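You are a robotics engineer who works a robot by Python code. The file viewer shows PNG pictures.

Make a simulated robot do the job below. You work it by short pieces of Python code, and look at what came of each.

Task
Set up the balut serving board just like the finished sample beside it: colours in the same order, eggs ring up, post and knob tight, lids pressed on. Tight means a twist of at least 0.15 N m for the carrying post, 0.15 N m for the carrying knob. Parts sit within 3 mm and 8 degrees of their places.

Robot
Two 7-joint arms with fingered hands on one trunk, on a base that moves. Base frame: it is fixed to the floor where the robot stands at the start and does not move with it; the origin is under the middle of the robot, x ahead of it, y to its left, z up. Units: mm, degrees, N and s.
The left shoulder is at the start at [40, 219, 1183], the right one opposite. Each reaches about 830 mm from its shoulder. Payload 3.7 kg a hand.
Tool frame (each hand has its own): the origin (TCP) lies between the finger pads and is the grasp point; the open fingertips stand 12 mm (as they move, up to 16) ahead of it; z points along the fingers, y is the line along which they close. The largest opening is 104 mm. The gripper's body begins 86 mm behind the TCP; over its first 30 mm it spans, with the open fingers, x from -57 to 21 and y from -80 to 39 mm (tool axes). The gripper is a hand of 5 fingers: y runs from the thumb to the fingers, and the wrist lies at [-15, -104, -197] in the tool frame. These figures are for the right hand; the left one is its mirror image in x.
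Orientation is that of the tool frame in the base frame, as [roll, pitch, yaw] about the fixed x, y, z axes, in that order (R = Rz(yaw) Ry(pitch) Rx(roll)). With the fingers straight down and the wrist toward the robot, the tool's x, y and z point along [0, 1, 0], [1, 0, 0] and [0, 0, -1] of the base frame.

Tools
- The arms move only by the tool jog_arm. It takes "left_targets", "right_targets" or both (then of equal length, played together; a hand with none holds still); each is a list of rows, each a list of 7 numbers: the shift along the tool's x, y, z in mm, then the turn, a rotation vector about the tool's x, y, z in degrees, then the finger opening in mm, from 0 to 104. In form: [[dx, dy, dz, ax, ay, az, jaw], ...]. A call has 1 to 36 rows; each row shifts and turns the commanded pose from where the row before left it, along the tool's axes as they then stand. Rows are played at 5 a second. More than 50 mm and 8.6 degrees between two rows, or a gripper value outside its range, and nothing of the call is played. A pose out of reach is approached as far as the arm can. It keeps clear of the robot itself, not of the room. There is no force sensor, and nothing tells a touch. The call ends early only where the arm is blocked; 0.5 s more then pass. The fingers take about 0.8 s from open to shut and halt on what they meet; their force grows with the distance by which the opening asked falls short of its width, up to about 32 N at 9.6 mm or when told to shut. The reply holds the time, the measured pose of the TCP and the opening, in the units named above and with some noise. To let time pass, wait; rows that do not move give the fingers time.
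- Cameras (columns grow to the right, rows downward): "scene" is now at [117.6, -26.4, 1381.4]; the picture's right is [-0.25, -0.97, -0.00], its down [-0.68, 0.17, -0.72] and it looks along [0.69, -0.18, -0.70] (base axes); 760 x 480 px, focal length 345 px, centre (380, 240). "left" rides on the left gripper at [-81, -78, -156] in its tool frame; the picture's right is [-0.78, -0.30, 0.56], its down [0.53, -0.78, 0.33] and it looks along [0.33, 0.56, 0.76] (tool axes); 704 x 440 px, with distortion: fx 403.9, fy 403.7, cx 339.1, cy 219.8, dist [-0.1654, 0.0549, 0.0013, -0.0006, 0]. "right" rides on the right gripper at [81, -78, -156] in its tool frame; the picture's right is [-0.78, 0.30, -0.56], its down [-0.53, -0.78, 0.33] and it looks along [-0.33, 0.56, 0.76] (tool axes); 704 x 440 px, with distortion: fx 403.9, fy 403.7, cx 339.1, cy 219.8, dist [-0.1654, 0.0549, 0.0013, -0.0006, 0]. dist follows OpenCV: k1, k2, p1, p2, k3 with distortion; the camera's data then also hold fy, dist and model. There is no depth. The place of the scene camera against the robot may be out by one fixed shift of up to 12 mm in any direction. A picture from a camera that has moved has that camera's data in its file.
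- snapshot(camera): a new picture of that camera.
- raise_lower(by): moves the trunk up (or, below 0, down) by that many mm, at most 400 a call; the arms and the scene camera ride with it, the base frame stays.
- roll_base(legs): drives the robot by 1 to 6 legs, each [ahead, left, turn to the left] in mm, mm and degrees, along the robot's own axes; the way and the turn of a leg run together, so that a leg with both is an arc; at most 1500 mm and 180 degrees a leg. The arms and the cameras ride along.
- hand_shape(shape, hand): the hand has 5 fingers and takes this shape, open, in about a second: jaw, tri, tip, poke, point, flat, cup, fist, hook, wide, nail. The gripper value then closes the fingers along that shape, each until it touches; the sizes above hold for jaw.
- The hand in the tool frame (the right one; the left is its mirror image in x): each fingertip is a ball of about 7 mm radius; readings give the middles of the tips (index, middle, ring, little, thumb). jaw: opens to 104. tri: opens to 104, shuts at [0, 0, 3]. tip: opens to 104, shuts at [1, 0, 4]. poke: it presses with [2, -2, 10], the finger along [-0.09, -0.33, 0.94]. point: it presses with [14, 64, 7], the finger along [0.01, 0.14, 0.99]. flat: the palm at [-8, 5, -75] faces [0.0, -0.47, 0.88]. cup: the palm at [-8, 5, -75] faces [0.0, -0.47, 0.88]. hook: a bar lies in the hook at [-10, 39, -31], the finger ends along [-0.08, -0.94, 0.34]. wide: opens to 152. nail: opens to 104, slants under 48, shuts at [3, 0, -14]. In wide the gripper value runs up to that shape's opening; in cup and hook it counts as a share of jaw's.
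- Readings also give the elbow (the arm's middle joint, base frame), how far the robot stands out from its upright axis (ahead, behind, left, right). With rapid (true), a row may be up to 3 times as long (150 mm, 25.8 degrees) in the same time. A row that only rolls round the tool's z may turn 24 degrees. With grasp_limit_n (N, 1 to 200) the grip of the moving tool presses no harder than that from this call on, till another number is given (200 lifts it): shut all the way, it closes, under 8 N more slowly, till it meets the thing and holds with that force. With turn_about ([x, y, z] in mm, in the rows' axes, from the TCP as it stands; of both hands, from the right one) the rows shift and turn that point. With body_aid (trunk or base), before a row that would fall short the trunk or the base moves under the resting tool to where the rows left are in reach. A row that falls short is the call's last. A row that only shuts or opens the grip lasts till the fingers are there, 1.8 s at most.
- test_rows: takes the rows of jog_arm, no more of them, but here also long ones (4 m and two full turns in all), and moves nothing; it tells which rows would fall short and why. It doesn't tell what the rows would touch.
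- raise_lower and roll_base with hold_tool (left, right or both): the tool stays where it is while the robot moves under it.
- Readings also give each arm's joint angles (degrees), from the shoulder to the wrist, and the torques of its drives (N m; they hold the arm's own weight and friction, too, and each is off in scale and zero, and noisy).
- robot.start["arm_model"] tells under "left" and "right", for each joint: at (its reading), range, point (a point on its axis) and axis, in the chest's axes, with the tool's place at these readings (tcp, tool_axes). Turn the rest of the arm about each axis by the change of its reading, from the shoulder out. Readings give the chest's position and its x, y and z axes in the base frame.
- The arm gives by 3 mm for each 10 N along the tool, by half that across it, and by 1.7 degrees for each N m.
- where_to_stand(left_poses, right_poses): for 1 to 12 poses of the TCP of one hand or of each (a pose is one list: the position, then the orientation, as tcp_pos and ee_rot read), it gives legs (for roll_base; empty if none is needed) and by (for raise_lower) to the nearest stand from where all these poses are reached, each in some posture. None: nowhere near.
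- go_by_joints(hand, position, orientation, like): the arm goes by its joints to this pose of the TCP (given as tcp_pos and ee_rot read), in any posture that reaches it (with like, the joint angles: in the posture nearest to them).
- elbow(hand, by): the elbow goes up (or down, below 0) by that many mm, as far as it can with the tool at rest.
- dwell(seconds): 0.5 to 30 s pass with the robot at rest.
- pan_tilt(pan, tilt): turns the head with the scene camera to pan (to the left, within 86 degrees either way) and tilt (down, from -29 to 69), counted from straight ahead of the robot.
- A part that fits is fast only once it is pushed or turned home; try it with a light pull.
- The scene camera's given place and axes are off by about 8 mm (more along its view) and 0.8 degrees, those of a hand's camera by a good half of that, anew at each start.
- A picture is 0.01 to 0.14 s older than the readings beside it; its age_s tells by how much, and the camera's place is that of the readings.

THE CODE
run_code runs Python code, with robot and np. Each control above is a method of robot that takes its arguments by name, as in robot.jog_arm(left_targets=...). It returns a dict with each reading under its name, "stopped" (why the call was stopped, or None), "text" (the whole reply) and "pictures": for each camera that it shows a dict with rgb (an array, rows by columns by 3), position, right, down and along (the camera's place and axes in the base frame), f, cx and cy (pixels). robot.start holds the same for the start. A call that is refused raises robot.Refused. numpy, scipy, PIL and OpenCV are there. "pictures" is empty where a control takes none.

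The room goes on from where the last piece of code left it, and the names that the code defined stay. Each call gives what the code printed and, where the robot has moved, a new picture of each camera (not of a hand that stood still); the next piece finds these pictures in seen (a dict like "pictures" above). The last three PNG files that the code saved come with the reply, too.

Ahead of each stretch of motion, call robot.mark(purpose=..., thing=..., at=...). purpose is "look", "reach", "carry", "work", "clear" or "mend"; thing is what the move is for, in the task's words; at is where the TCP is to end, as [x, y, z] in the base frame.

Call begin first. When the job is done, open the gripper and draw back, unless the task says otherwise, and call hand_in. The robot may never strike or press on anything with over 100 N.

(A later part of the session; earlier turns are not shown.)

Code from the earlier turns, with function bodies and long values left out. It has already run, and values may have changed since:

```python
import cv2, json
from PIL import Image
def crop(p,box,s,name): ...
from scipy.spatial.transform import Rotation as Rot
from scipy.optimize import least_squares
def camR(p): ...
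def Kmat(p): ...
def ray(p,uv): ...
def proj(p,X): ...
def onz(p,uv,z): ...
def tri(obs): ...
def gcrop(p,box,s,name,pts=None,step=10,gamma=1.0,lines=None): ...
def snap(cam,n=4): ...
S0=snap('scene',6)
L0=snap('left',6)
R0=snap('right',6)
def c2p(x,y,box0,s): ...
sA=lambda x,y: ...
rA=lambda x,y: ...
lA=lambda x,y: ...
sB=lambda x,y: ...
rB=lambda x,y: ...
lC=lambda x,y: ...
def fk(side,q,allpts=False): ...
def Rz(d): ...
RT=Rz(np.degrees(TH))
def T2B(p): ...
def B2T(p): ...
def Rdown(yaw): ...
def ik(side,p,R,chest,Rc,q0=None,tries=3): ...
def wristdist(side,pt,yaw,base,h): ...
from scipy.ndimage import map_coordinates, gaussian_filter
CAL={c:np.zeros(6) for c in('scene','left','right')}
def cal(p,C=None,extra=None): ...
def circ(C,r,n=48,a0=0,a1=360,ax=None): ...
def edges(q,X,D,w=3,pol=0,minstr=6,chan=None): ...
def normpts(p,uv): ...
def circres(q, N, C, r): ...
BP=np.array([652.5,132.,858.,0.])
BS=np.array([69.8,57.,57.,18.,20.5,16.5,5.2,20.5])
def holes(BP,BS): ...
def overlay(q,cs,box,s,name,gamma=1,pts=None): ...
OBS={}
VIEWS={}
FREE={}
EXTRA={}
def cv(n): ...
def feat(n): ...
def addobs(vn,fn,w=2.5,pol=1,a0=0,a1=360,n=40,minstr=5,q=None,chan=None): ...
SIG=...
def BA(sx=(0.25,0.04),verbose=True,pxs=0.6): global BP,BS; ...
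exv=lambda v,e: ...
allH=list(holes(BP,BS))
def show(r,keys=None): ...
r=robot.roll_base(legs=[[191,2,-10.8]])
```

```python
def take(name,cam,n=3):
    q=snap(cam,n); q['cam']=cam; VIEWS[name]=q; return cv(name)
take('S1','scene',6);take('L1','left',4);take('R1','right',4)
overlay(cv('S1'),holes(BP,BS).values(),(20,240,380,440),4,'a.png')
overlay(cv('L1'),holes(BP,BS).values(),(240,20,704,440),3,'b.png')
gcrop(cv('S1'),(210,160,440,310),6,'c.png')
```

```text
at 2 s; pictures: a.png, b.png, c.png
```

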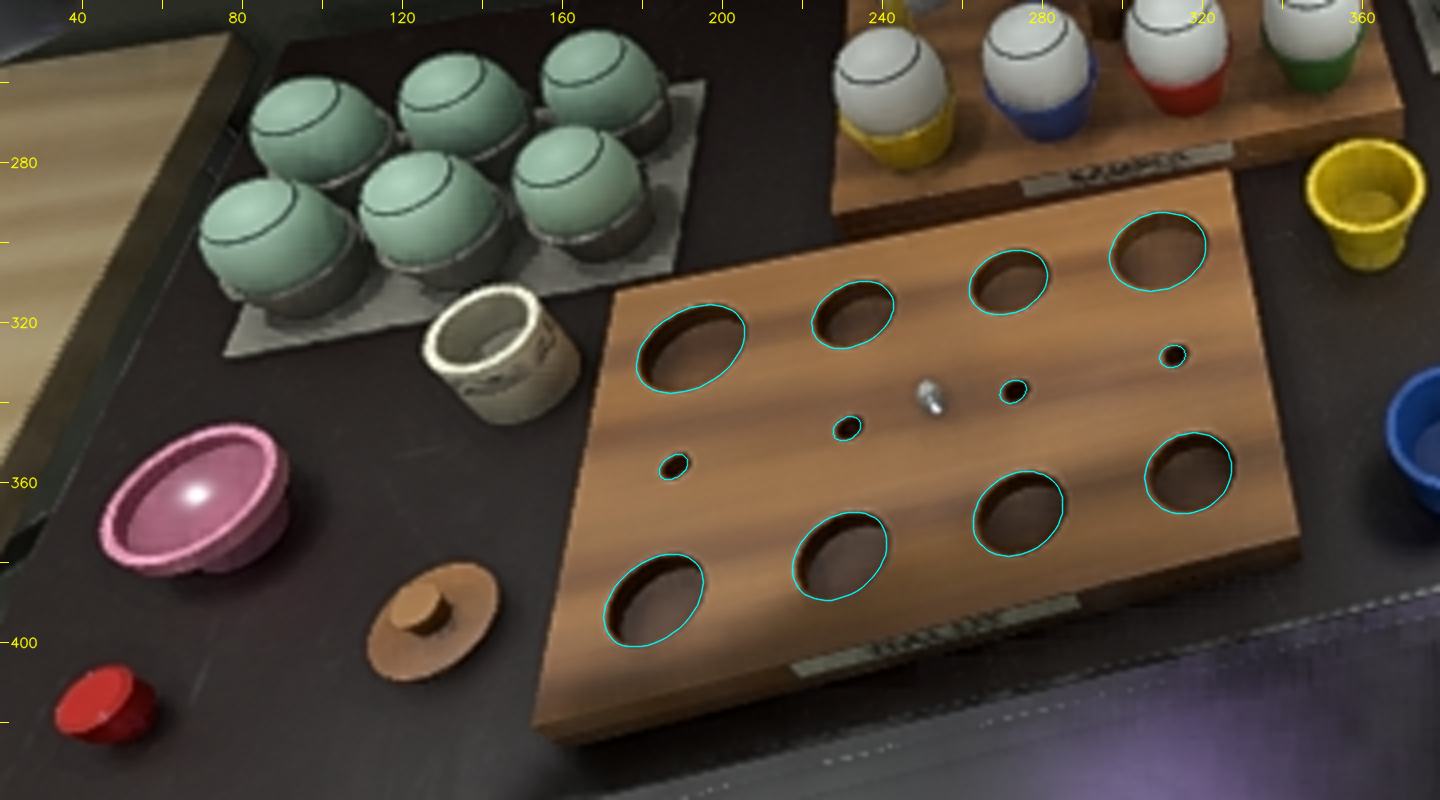

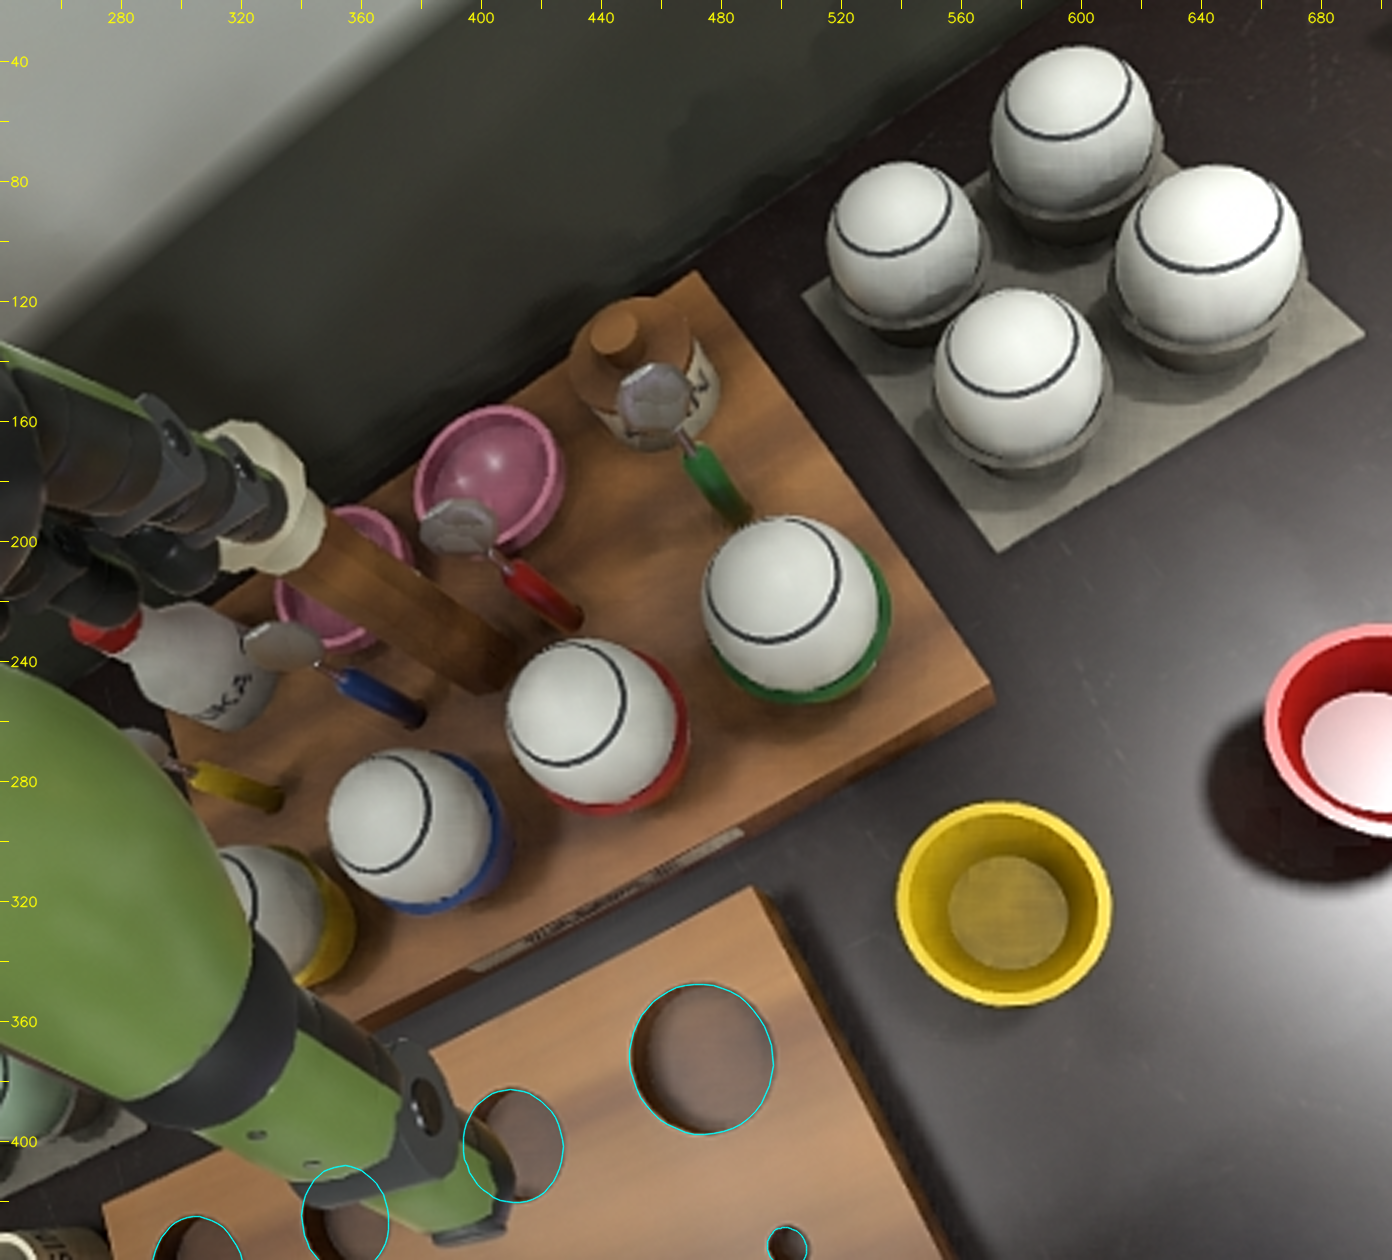

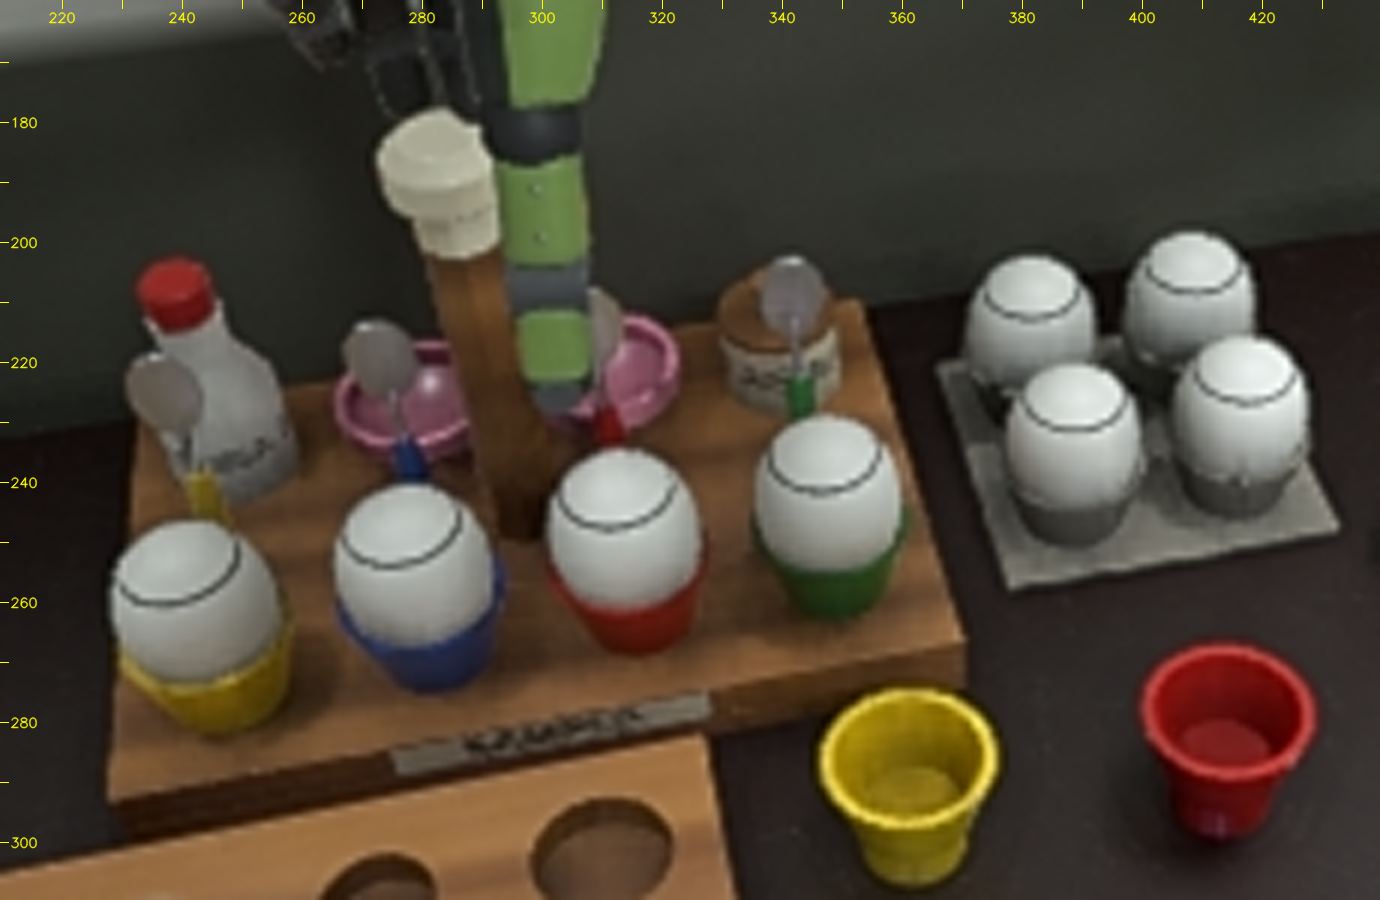

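```python
for h in allH: addobs('S1',h,2,1,n=40 if h[0]!='h' else 16)
addobs('L1','B4',2,1)
BA(verbose=False)
s1A=lambda x,y:c2p(x,y,(20,240),4); l1B=lambda x,y:c2p(x,y,(240,20),3); s1C=lambda x,y:c2p(x,y,(210,160),6)
def T(*o): return tri([(cv(v),uv) for v,uv in o])
init={'cY':T(('S0',sA(1315,547)),('R0',rA(1244,577)),('L0',lC(1002,311)),('L1',l1B(1004,903))),
'cB':T(('S0',sA(1365,755)),('R0',rA(873,910)),('L0',lC(1233,650))),
'cG':T(('S0',sB(207,636)),('R0',rA(1174,1160)),('R1',(48,261))),
'cR':T(('S0',sB(190,446)),('R0',rB(466,898)),('S1',s1C(1228,712)))}
for k,v in init.items():
    print(k,v); FREE[k]=np.r_[v[0],24.5]
vis={'cY':['S0','S1','L0','L1','R0','R1'],'cB':['S0','S1','L0','R0'],'cG':['S0','S1','R0','R1'],'cR':['S0','S1','R0','R1']}
def tile(items,name,cols=4,size=340):
    ims=[cv2.resize(i,(size,size)) if i.shape[:2]!=(size,size) else i for i in items]
    while len(ims)%cols: ims.append(np.zeros_like(ims[0]))
    Image.fromarray(np.vstack([np.hstack(ims[i:i+cols]) for i in range(0,len(ims),cols)])).save(name)
def around(vn,C,half,cs=(),size=340,gamma=1,lines=(),pts=None,q=None):
    q=q or cv(vn); c=proj(q,C)[0]; h=half*q['f']/((np.array(C)-q['position'])@q['along'])
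    s=size/(2*h); M=np.array([[s,0,size/2-s*c[0]],[0,s,size/2-s*c[1]]])
    im=cv2.warpAffine(q['rgb'],M,(size,size),flags=cv2.INTER_CUBIC)
    if gamma!=1: im=(255*(im/255.)**gamma).astype(np.uint8)
    LL=[np.r_[circ(Cc,r)[0],circ(Cc,r)[0][:1]] for Cc,r in cs]+list(lines)
    for L in LL:
        a=proj(q,L)*s+M[:,2]; cv2.polylines(im,[(a*16).astype(np.int32)],False,(0,255,255),1,cv2.LINE_AA,4)
    if pts is not None:
        for a in proj(q,pts)*s+M[:,2]: cv2.drawMarker(im,(int(round(a[0])),int(round(a[1]))),(255,0,255),cv2.MARKER_CROSS,9,1)
    cv2.putText(im,vn,(4,14),0,.5,(255,255,0),1,cv2.LINE_AA)
    global LASTM; LASTM=M
    return im
for it,w in enumerate((2,1.5)):
    for k,vs in vis.items():
        for v in vs: addobs(v,k,w,-1,chan={'cY':[.5,.5,0],'cB':[0,.3,.7],'cG':[0,1,0],'cR':[1,0,0]}[k])
    BA(verbose=it==1)
tile([around(v,FREE[k][:3],45,[feat(k)]) for k,vs in vis.items() for v in vs],'a.png',5,300)
```

```text
cY (array([694.4, -69.4, 895.8]), [0.1, 0.6, 0.4, 0.5])
cB (array([569.4, -76.4, 895.9]), [0.2, 0.6, 0.3])
cG (array([ 571.5, -152.6,  898.3]), [0.8, 0.9, 1.1])
cR (array([ 686.7, -168.1,  896.3]), [0.3, 0.2, 0.1])
scene [-3.96 -5.32 -4.78  0.17  0.56  0.53] [2.25 2.04 2.23 0.1  0.12 0.1 ]
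left [1.19 2.62 0.06 0.23 0.16 0.24] [1.96 1.78 2.34 0.12 0.11 0.11]
right [ 0.6  -0.72 -1.29  0.13 -0.13  0.2 ] [1.73 1.68 2.11 0.11 0.12 0.12]
BP [640.2  123.18 878.47  -0.33] [2.3  2.46 2.53 0.13]
BS [65.51 53.7  55.54 16.87 21.23 16.81  5.23 21.41]
cB [569.1  -76.25 896.62  26.12] [1.94 1.97 2.53 0.1 ]
cG [ 572.87 -152.38  896.83   26.22] [1.85 1.83 2.52 0.1 ]
cR [ 685.73 -168.06  896.24   26.46] [2.01 1.89 2.58 0.12]
cY [693.45 -69.41 896.41  26.21] [2.11 2.07 2.51 0.09]
L0 464 med px 0.13 [ 0.1   0.04 -0.02  0.01 -0.02 -0.01]
L1 80 med px 0.2 [-0.13 -0.01  0.   -0.01  0.02  0.  ]
R0 385 med px 0.08 [-0.24 -0.04 -0.11 -0.01  0.05  0.01]
R1 120 med px 0.12 [ 0.25 -0.    0.12  0.   -0.06 -0.01]
S0 544 med px 0.18 [ 0.09 -0.09  0.09 -0.02 -0.04 -0.01]
S1 540 med px 0.1 [-0.07  0.1  -0.08  0.03  0.03  0.01]
at 2 s; pictures: a.png
```

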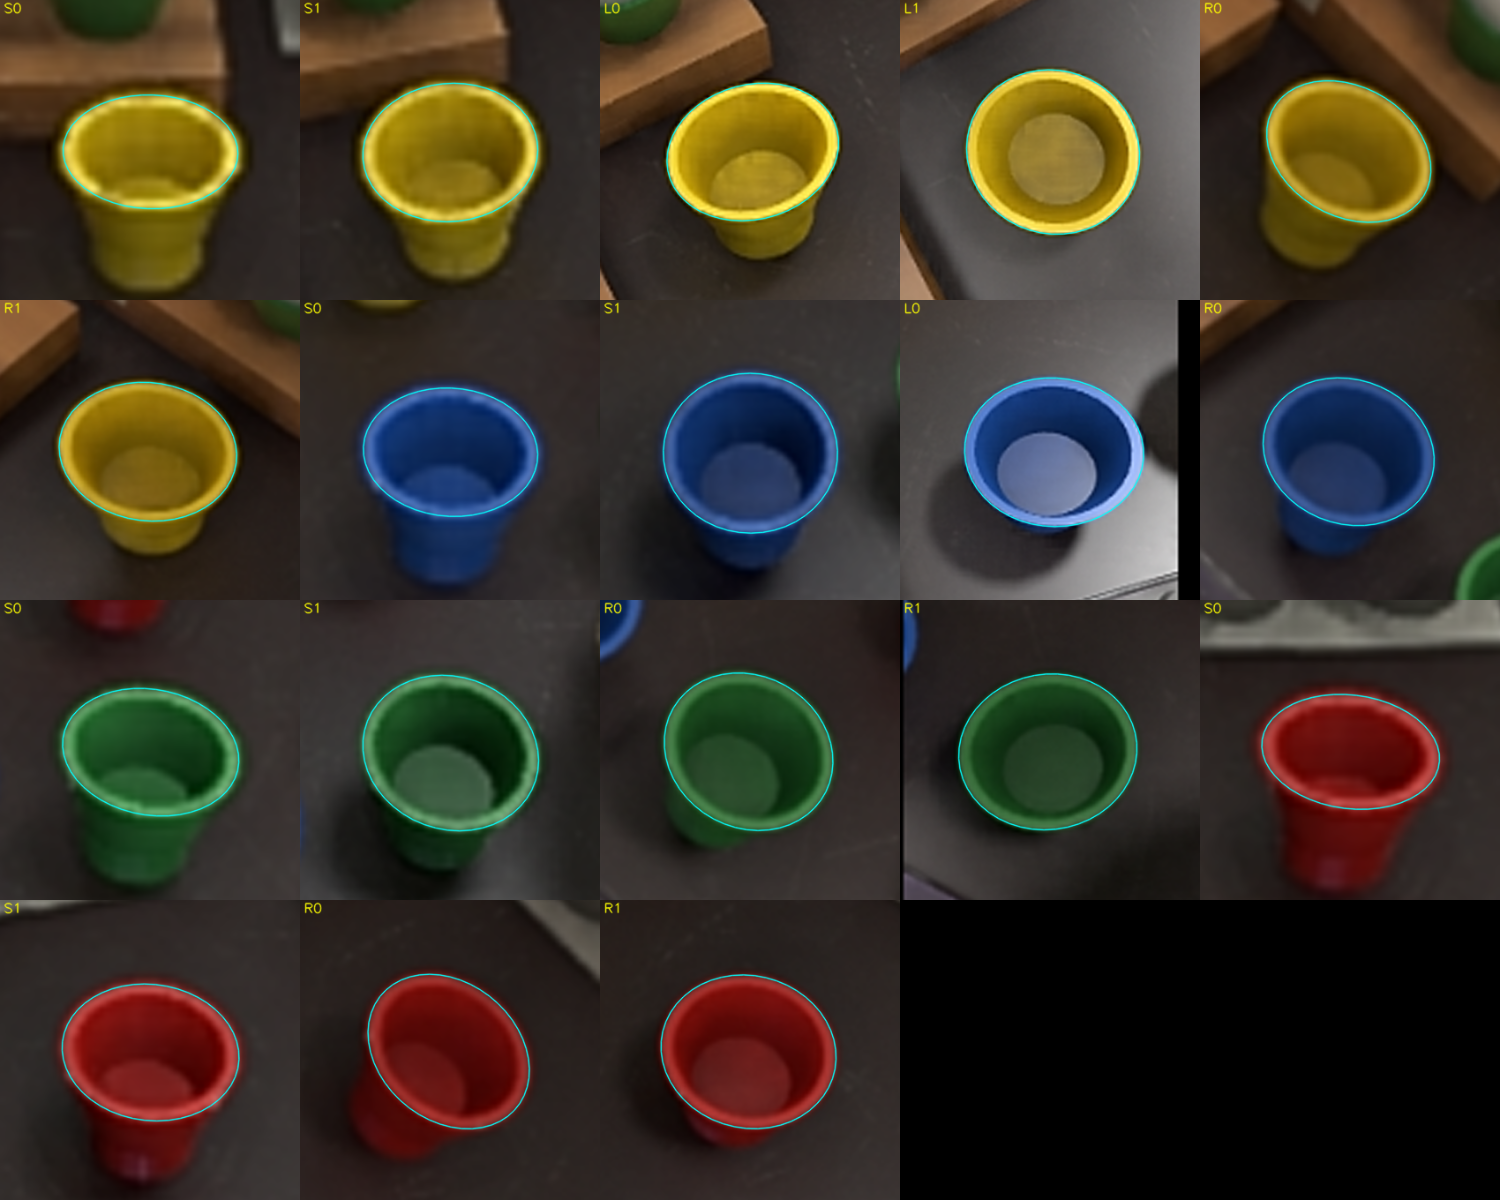

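```python
gcrop(cv('S1'),(430,200,630,340),7,'a.png')
gcrop(cv('R1'),(110,140,400,400),5,'b.png',gamma=.8)
gcrop(cv('S1'),(25,300,185,440),8,'c.png',gamma=.8)
```

```text
at 2 s; pictures: a.png, b.png, c.png
```

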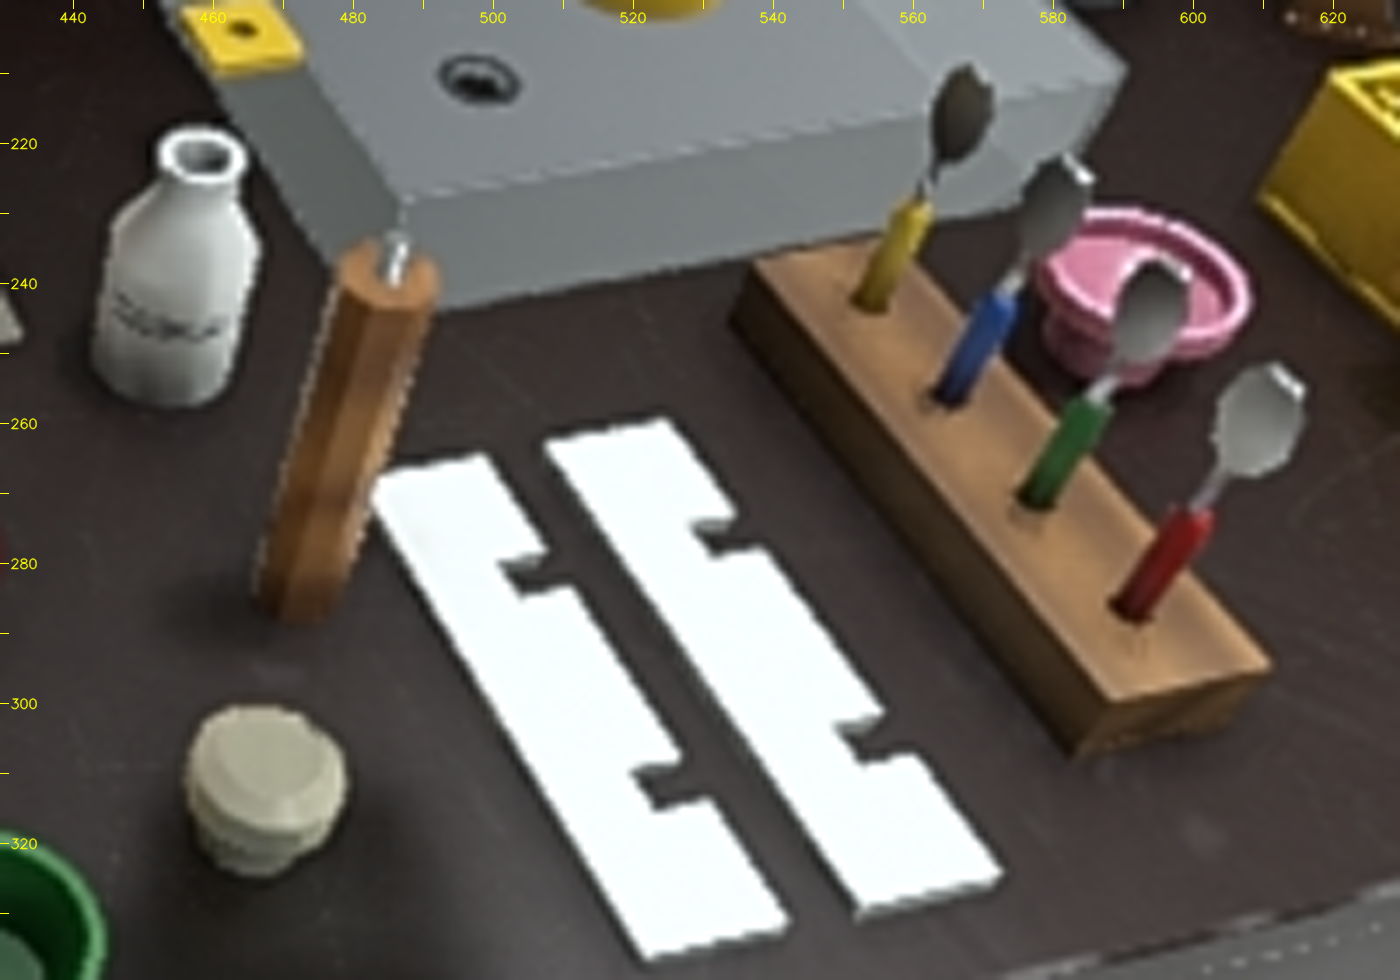

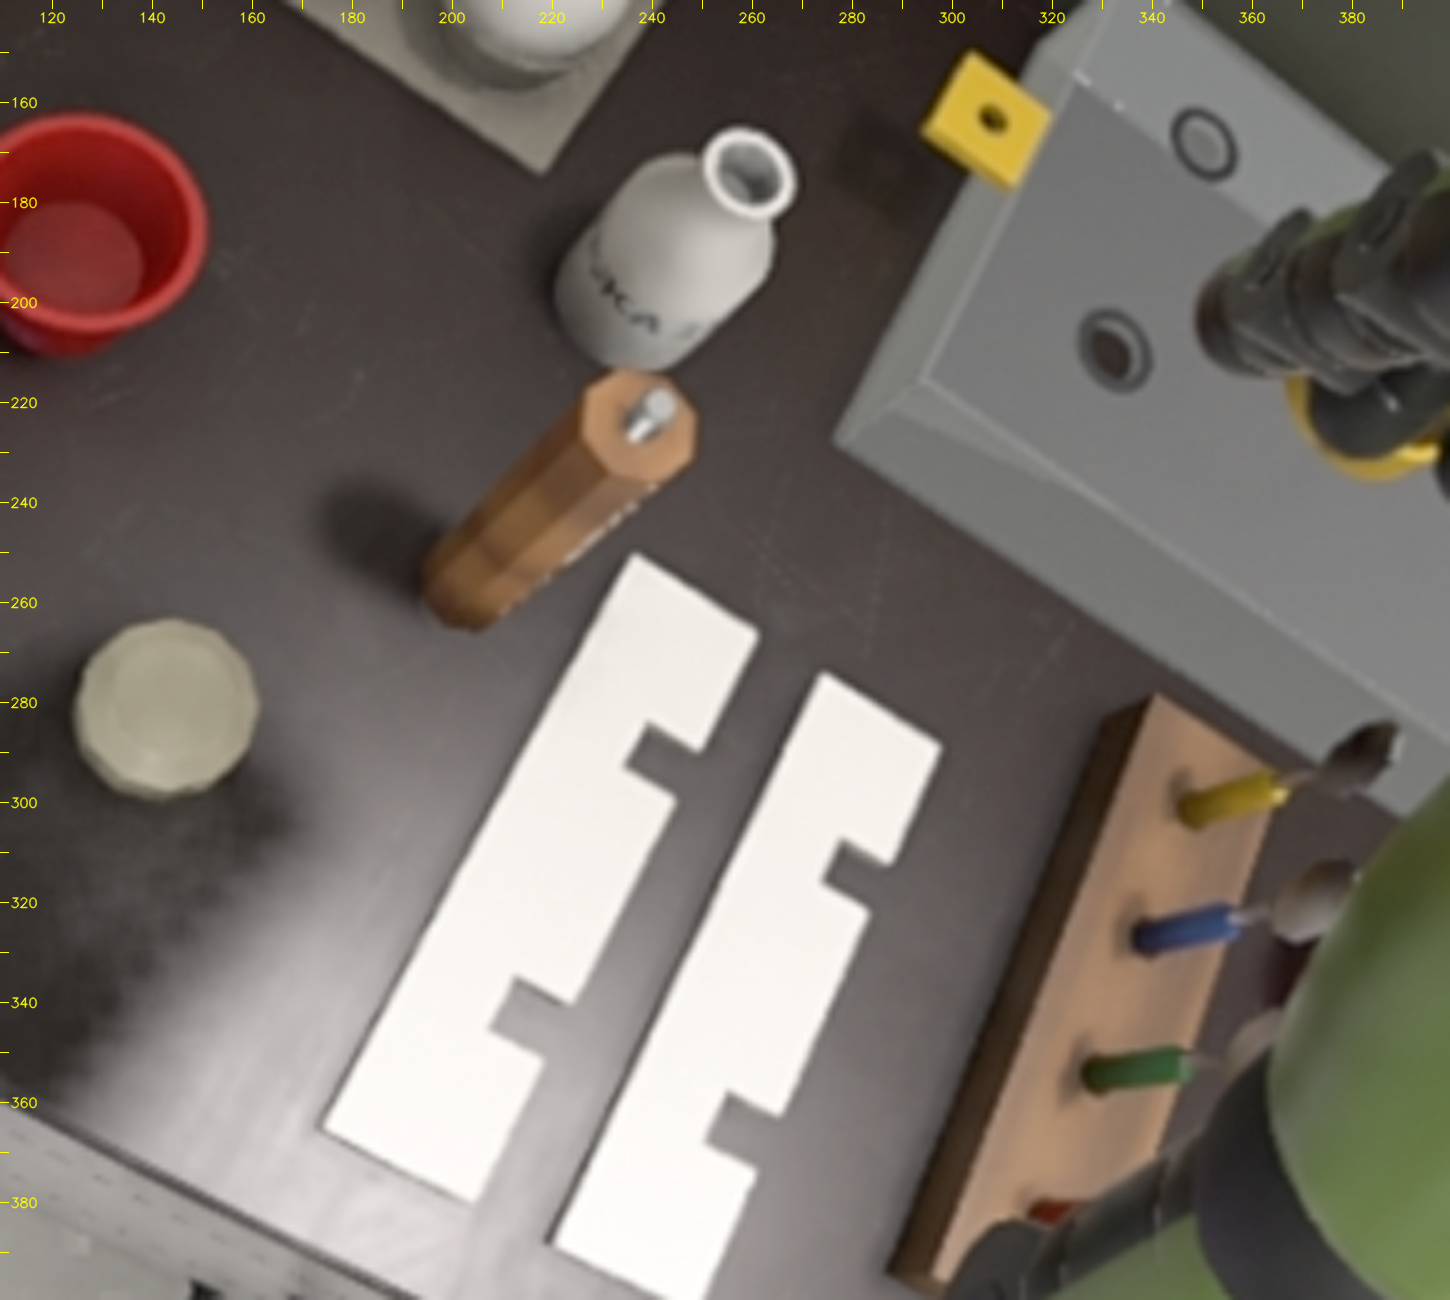

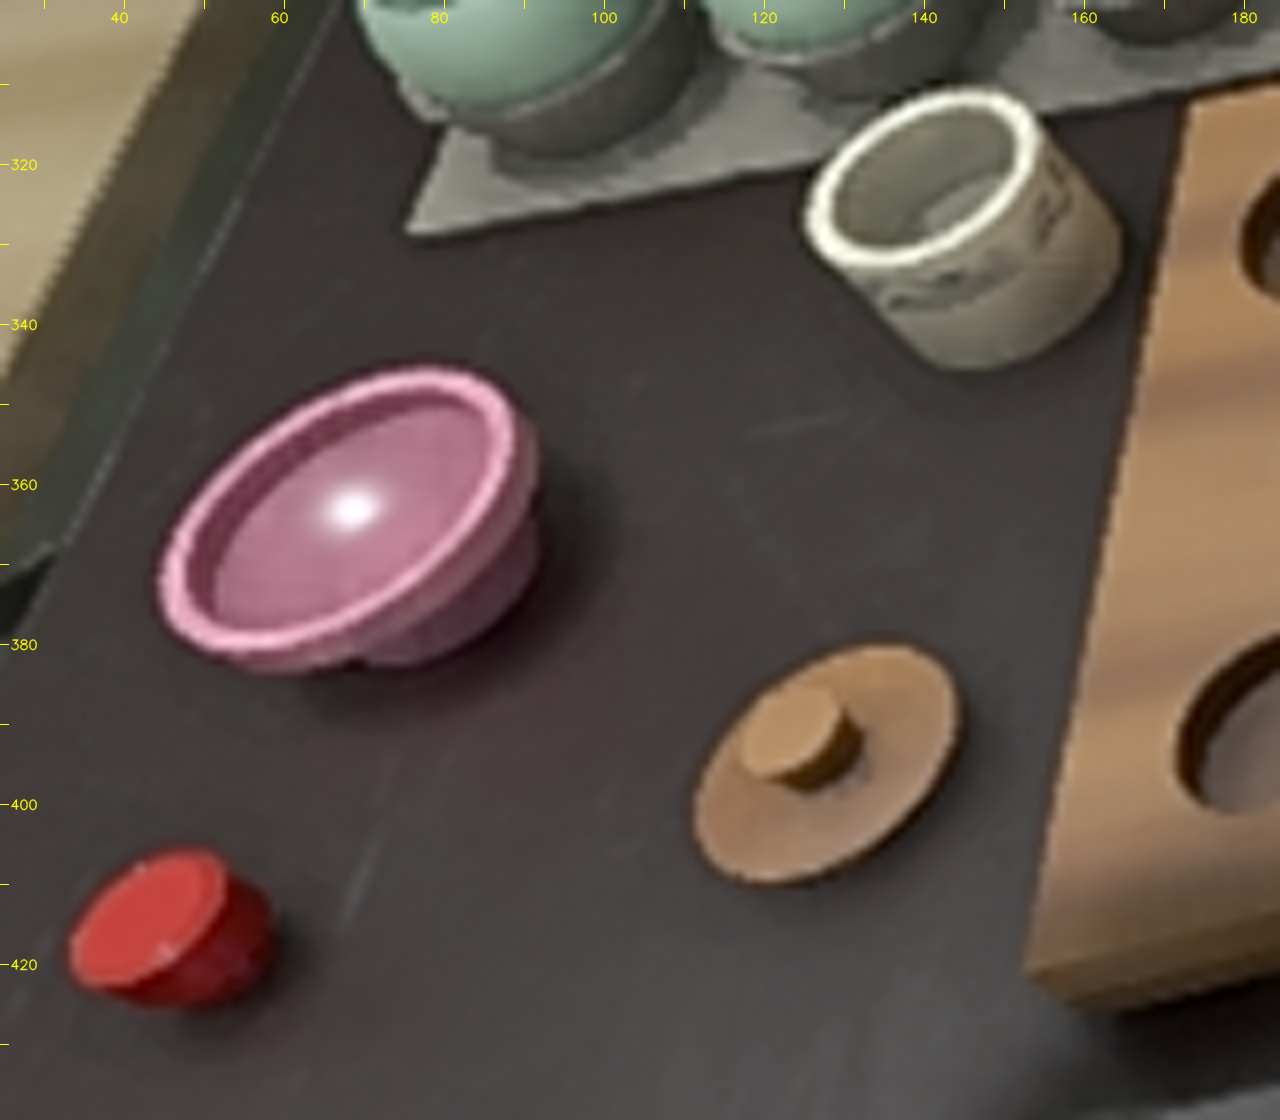

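```python
s1a=lambda x,y:c2p(x,y,(430,200),7); r1b=lambda x,y:c2p(x,y,(110,140),5); s1c=lambda x,y:c2p(x,y,(25,300),8)
M={
'bottle mouth':[('S0',sB(420,251)),('R0',rB(1087,971)),('S1',s1a(202,156)),('R1',r1b(749,173))],
'post top':[('S0',sB(510,299)),('S1',s1a(387,275)),('R1',r1b(638,424))],
'post stud':[('S0',sB(517,277)),('S1',s1a(400,240)),('R1',r1b(660,404))],
'knob top':[('S0',sB(399,585)),('R0',rB(490,1360)),('S1',s1a(268,760)),('R1',r1b(171,697))],
'div':[('S0',sB(496,465)),('R0',rB(895,1344)),('R1',r1b(634,553))],
'tray FR':[('S0',sB(301,372)),('R0',rB(838,968)),('R1',r1b(541,175)),('L1',l1B(1365,333)),('S1',s1C(1339,525))],
'cFRbot':[('S0',sA(1196,866)),('R0',rA(535,838)),('L0',lA(1318,712))],
'stud':[('S0',sA(862,660)),('R0',rA(424,85)),('L0',lA(630,526))],
'cap top':[('S0',sA(132,793)),('S1',s1c(148,917))],
'lid disc':[('S0',sA(406,790)),('S1',s1c(827,764))],
'lid knob':[('S0',sA(398,767)),('S1',s1c(792,735))],
'jar rim':[('S0',sA(471,556)),('S1',s1c(921,176))],
'dish1':[('S0',sA(216,650)),('S1',s1c(337,508))],
'dish2':[('S0',sB(1047,408)),('S1',s1a(1142,273))],
'spY base':[('S0',sB(857,402)),('S1',s1a(871,303)),('R1',r1b(1194,812))],
'spB base':[('S0',sB(895,457)),('S1',s1a(949,398)),('R1',r1b(1146,938))],
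'spG base':[('S0',sB(936,517)),('S1',s1a(1036,501)),('R1',r1b(1098,1076))],
'spR base':[('S0',sB(981,582)),('S1',s1a(1131,611))],
'spY htop':[('S0',sB(886,336)),('S1',s1a(917,205)),('R1',r1b(1273,786))],
'spY tip':[('S0',sB(929,239)),('S1',s1a(978,72)),('R1',r1b(1394,730))],
'spR htop':[('S0',sB(1021,515)),('S1',s1a(1196,515))],
'spR tip':[('S0',sB(1079,420)),('S1',s1a(1287,375))],
'rack FL':[('S0',sB(950,629)),('S1',s1a(1113,700))],
'rack FR':[('S0',sB(1066,623)),('S1',s1a(1272,663))],
'rack BL':[('S0',sB(783,372)),('S1',s1a(750,261)),('R1',r1b(1157,693))],
'sm knob top':[('S0',sA(1061,97)),('S1',s1C(440,140))],
'sm spG tip':[('S0',sA(1280,214)),('S1',s1C(792,256)),('R0',rB(655,92))],
'sm spG htop':[('S0',sA(1279,313)),('S1',s1C(799,382)),('L1',l1B(697,453))],
'sm spR base':[('L1',l1B(573,619)),('R1',(84,31))],
'sm cap top':[('L0',lC(272,112)),('S1',s1C(174,281))],
'sm lid knob':[('L1',l1B(614,335)),('R1',(158,17))],
'sm dish3':[('L1',l1B(486,472)),('R0',rB(462,60)),('S0',sA(1148,298))],
'sm FR':[('S0',sA(1366,492)),('R0',rB(383,595)),('L0',lC(1018,177)),('L1',l1B(991,682))],
'sm BR':[('R0',rB(754,314)),('L1',l1B(695,270))],
'eggFL':[('S0',sB(117,245)),('R0',rB(756,551)),('L1',l1B(1012,342))],
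'eggFR':[('S0',sB(243,243)),('R0',rB(922,724)),('L1',l1B(1208,218))],
'eggBL':[('S0',sB(101,175)),('R0',rB(870,455)),('L1',l1B(891,209))],
'eggBR':[('S0',sB(221,173)),('R0',rB(1026,617)),('L1',l1B(1068,92))],
'sm eggG':[('R0',rB(458,280)),('L1',l1B(773,579)),('L0',lC(840,43))],
}
PT={}
for k,o in M.items(): PT[k],e=T(*o); print(k,PT[k],e)
```

```text
bottle mouth [ 770.5 -287.5  934.5] [0.3, 0.2, 0.2, 0.2]
post top [ 675.4 -287.5  975.7] [0.3, 0.3, 0.1]
post stud [ 675.8 -288.   986.7] [0.4, 0.4, 0.4]
knob top [ 606.  -240.2  884.5] [0.5, 0.1, 0.2, 0.4]
div [ 703.1 -319.9  859.7] [0.6, 0.4, 0.2]
tray FR [ 787.9 -249.3  853.9] [1.1, 0.2, 0.6, 0.9, 1.3]
cFRbot [550.6  -9.9 855.5] [0.9, 0.6, 0.4]
stud [642.9 124.  889.8] [0.4, 0.6, 0.3]
cap top [602.1 408.  876.6] [0.5, 0.5]
lid disc [608.4 308.4 862.6] [0.1, 0.1]
lid knob [606.7 306.2 878.2] [0.4, 0.4]
jar rim [716.9 300.1 893.9] [0.6, 0.6]
dish1 [670.7 395.1 887.9] [0.5, 0.5]
dish2 [ 702.7 -575.8  879. ] [0.1, 0.1]
spY base [ 713.1 -489.4  878.9] [0.5, 0.7, 0.3]
spB base [ 672.7 -486.8  879.9] [0.7, 0.9, 0.2]
spG base [ 632.6 -485.4  880.2] [0.7, 1.1, 0.7]
spR base [ 591.9 -482.4  881.8] [0.5, 0.5]
spY htop [ 712.3 -487.6  918.6] [0.4, 0.5, 0.5]
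spY tip [ 715.7 -487.8  967.2] [0.5, 1.4, 1.2]
spR htop [ 592.7 -483.   919.3] [0.0, 0.0]
spR tip [ 595.8 -486.4  966.1] [0.5, 0.5]
rack FL [ 569.6 -459.2  879.5] [0.4, 0.4]
rack FR [ 568.8 -507.1  879.9] [0.0, 0.0]
rack BL [ 740.9 -467.5  876. ] [0.5, 0.8, 0.5]
sm knob top [ 852.2   32.4 1030.7] [0.3, 0.3]
sm spG tip [837.5 -66.1 977.7] [1.3, 1.0, 1.0]
sm spG htop [843.8 -66.3 918.5] [0.2, 0.4, 0.5]
sm spR base [839.   -2.3 881.8] [0.6, 0.6]
sm cap top [925.3 136.4 940.2] [1.6, 1.6]
sm lid knob [897.5 -66.5 921.1] [0.5, 0.5]
sm dish3 [898.4  -1.8 896.3] [0.9, 1.4, 1.0]
sm FR [ 749.2 -100.   879.6] [0.5, 0.1, 0.5, 0.2]
sm BR [ 933.2 -103.1  877.7] [0.4, 0.4]
eggFL [ 820.2 -157.1  911.4] [0.9, 0.2, 0.9]
eggFR [ 818.7 -219.   910.7] [0.9, 0.2, 1.1]
eggBL [ 882.  -158.7  911.6] [0.7, 0.5, 0.3]
eggBR [ 879.7 -220.6  911.9] [0.6, 0.3, 0.8]
sm eggG [785.8 -64.9 938.1] [0.3, 0.3, 0.4]
at 2 s; pictures: none, as the robot has not moved
```

```python
robot.mark(purpose='reach',thing='salt jar',at=T2B([717,300,884]).round().tolist())
r=robot.hand_shape(shape='tri',hand='left'); show(r,['left_'])
robot.mark(purpose='reach',thing='vinegar bottle',at=T2B([770,-287,895]).round().tolist())
r=robot.hand_shape(shape='tri',hand='right'); show(r,['right_','left_tcp','left_ee']); LAST=r
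def eul(e): return Rot.from_euler('xyz',e,degrees=True).as_matrix()
for s,p in(('left',L0),('right',R0)):
    R=eul(robot.start[s+'_ee_rot']); print(R.T@(p['position']-np.array(robot.start[s+'_tcp_pos'])), np.round(R.T@camR(p),4).tolist())
for s in('left','right'):
    p=snap(s,1);R=eul(r[s+'_ee_rot']); print(R.T@(p['position']-np.array(r[s+'_tcp_pos'])), np.round(R.T@camR(p),4).tolist())
```

```text
left_tcp_pos [713.5, -123.4, 1090.4]
left_ee_rot [-179.9, -0.1, 79.2]
left_opening 102.1
left_shape tri
left_fingertips [[-8.9, 58.0, 2.9], [9.1, 58.7, 4.3], [24.8, -6.2, -51.9], [36.5, -8.5, -57.0], [-0.2, -59.1, 1.7]]
left_joint angles [94.1, 14.6, -75.3, 91.5, -121.7, 95.4, -108.9]
left_joint torques [14.85, 0.04, 6.05, 0.09, -0.76, -0.41, -0.15]
left_elbow [588.8, 193.3, 1210.1]
left_tcp_pos [713.7, -123.4, 1090.3]
left_ee_rot [-179.9, -0.1, 79.2]
right_tcp_pos [495.0, -414.3, 1182.9]
right_ee_rot [-179.9, -0.1, 79.3]
right_opening 102.1
right_shape tri
right_fingertips [[8.6, 58.1, 3.1], [-8.5, 58.6, 4.0], [-24.5, -6.8, -52.4], [-37.1, -9.3, -56.7], [-0.4, -58.7, 2.3]]
right_joint angles [3.4, 106.6, 30.7, 122.8, -80.5, 79.2, -139.2]
right_joint torques [5.82, 11.75, 3.99, -2.74, -0.49, -0.62, 0.13]
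right_elbow [145.3, -537.4, 1283.4]
[ -79.9  -77.5 -155.7] [[-0.7764, 0.5342, 0.3343], [-0.2955, -0.7772, 0.5556], [0.5566, 0.3326, 0.7613]]
[  81.3  -77.3 -155.7] [[-0.7766, -0.5332, -0.3355], [0.2939, -0.7777, 0.5557], [-0.5573, 0.333, 0.7606]]
[ -80.6  -76.8 -156.8] [[-0.776, 0.5347, 0.3344], [-0.2957, -0.7769, 0.5559], [0.5571, 0.3325, 0.761]]
[  81.8  -78.1 -155.7] [[-0.7773, -0.5321, -0.3355], [0.2938, -0.7787, 0.5544], [-0.5563, 0.3324, 0.7616]]
at 4 s; pictures: scene
```

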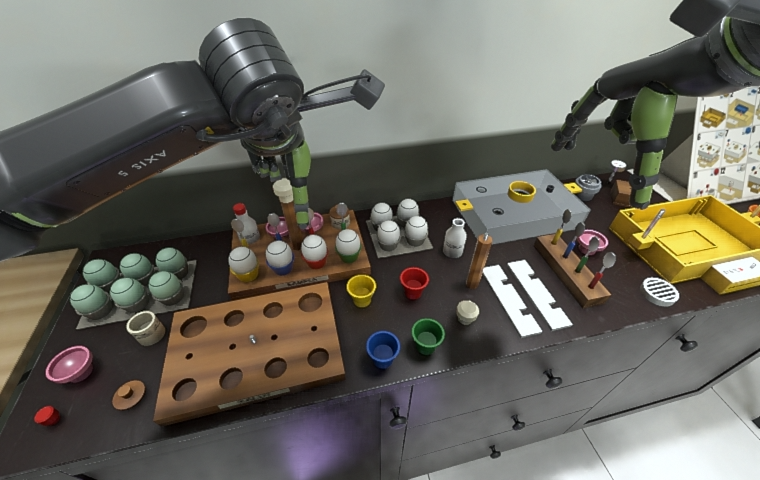

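```python
for i in range(5):
    r=robot.dwell(seconds=0.5); p=robot.snapshot(camera='left')['pictures']['left']; s=robot.snapshot(camera='scene')['pictures']['scene']
    print(r['left_tcp_pos'],r['left_ee_rot'],p['position'],np.round(p['along'],4).tolist(),s['position'],np.round(s['along'],4).tolist(),r['left_joint torques'],r['chest position'])
LAST=r
for k,a,b in[('gFL',sA(278,427),s1A(250,212)),('gFM',sA(414,423),s1A(407,182)),('gFR',sA(551,418),s1A(560,156))]:
    print(k,T(('S0',a),('S1',b)))
print(T(('S0',sA(238,571)),('S1',s1A(224,356))),T(('S0',sA(683,399)),('S1',s1A(706,81))))
print('board corners',T(('S0',sA(486,866)),('S1',s1A(532,724))),T(('S0',sA(587,550)),('S1',s1A(616,291))),T(('S0',sA(1181,527)),('R0',rA(1152,375)),('L0',lA(1020,45))))
take('S2','scene',4);take('L2','left',3);take('R2','right',3)
gcrop(cv('S2'),(530,0,760,230),5,'a.png',gamma=.6)
gcrop(cv('R2'),(250,100,704,440),3,'b.png',gamma=.6,step=20)
```

```text
[713.7, -123.4, 1090.3] [-179.9, -0.1, 79.2] [ 623.4 -188.5 1247. ] [0.6076, 0.226, -0.7614] [ 300.6  -63.9 1381.4] [0.6491, -0.3021, -0.6982] [14.85, 0.05, 5.94, 0.26, -0.75, -0.32, -0.1] [190.5, -18.5, 1182.3]
[713.7, -123.4, 1090.3] [-179.9, -0.1, 79.2] [ 623.4 -188.5 1247. ] [0.6076, 0.226, -0.7614] [ 300.6  -63.9 1381.4] [0.6491, -0.3021, -0.6982] [14.44, 0.19, 6.09, 0.23, -0.77, -0.34, -0.11] [190.5, -18.5, 1182.3]
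[713.7, -123.4, 1090.3] [-179.9, -0.1, 79.2] [ 623.4 -188.5 1247. ] [0.6076, 0.226, -0.7614] [ 300.6  -63.9 1381.4] [0.6491, -0.3021, -0.6982] [14.91, 0.0, 6.08, 0.29, -0.8, -0.33, -0.11] [190.5, -18.5, 1182.3]
[713.7, -123.4, 1090.3] [-179.9, -0.1, 79.2] [ 623.4 -188.5 1247. ] [0.6076, 0.226, -0.7614] [ 300.6  -63.9 1381.4] [0.6491, -0.3021, -0.6982] [14.84, 0.16, 6.12, 0.14, -0.8, -0.33, -0.12] [190.5, -18.5, 1182.3]
[713.7, -123.4, 1090.3] [-179.9, -0.1, 79.2] [ 623.4 -188.5 1247. ] [0.6076, 0.226, -0.7614] [ 300.6  -63.9 1381.4] [0.6491, -0.3021, -0.6982] [14.85, -0.01, 6.08, 0.29, -0.8, -0.33, -0.09] [190.5, -18.5, 1182.3]
gFL (array([785.9, 394.6, 917.1]), [0.7, 0.7])
gFM (array([790.2, 336.8, 913.2]), [0.4, 0.4])
gFR (array([786.4, 273.7, 915.3]), [0.4, 0.4])
(array([766.5, 433.5, 850.3]), [0.5, 0.5]) (array([877.8, 241.9, 858.9]), [0.0, 0.0])
board corners (array([552.7, 258.2, 878. ]), [0.3, 0.3]) (array([733.6, 256.5, 879.8]), [0.1, 0.1]) (array([732.4, -11.7, 878.4]), [0.4, 0.5, 0.1])
at 7 s; pictures: scene, a.png, b.png
```

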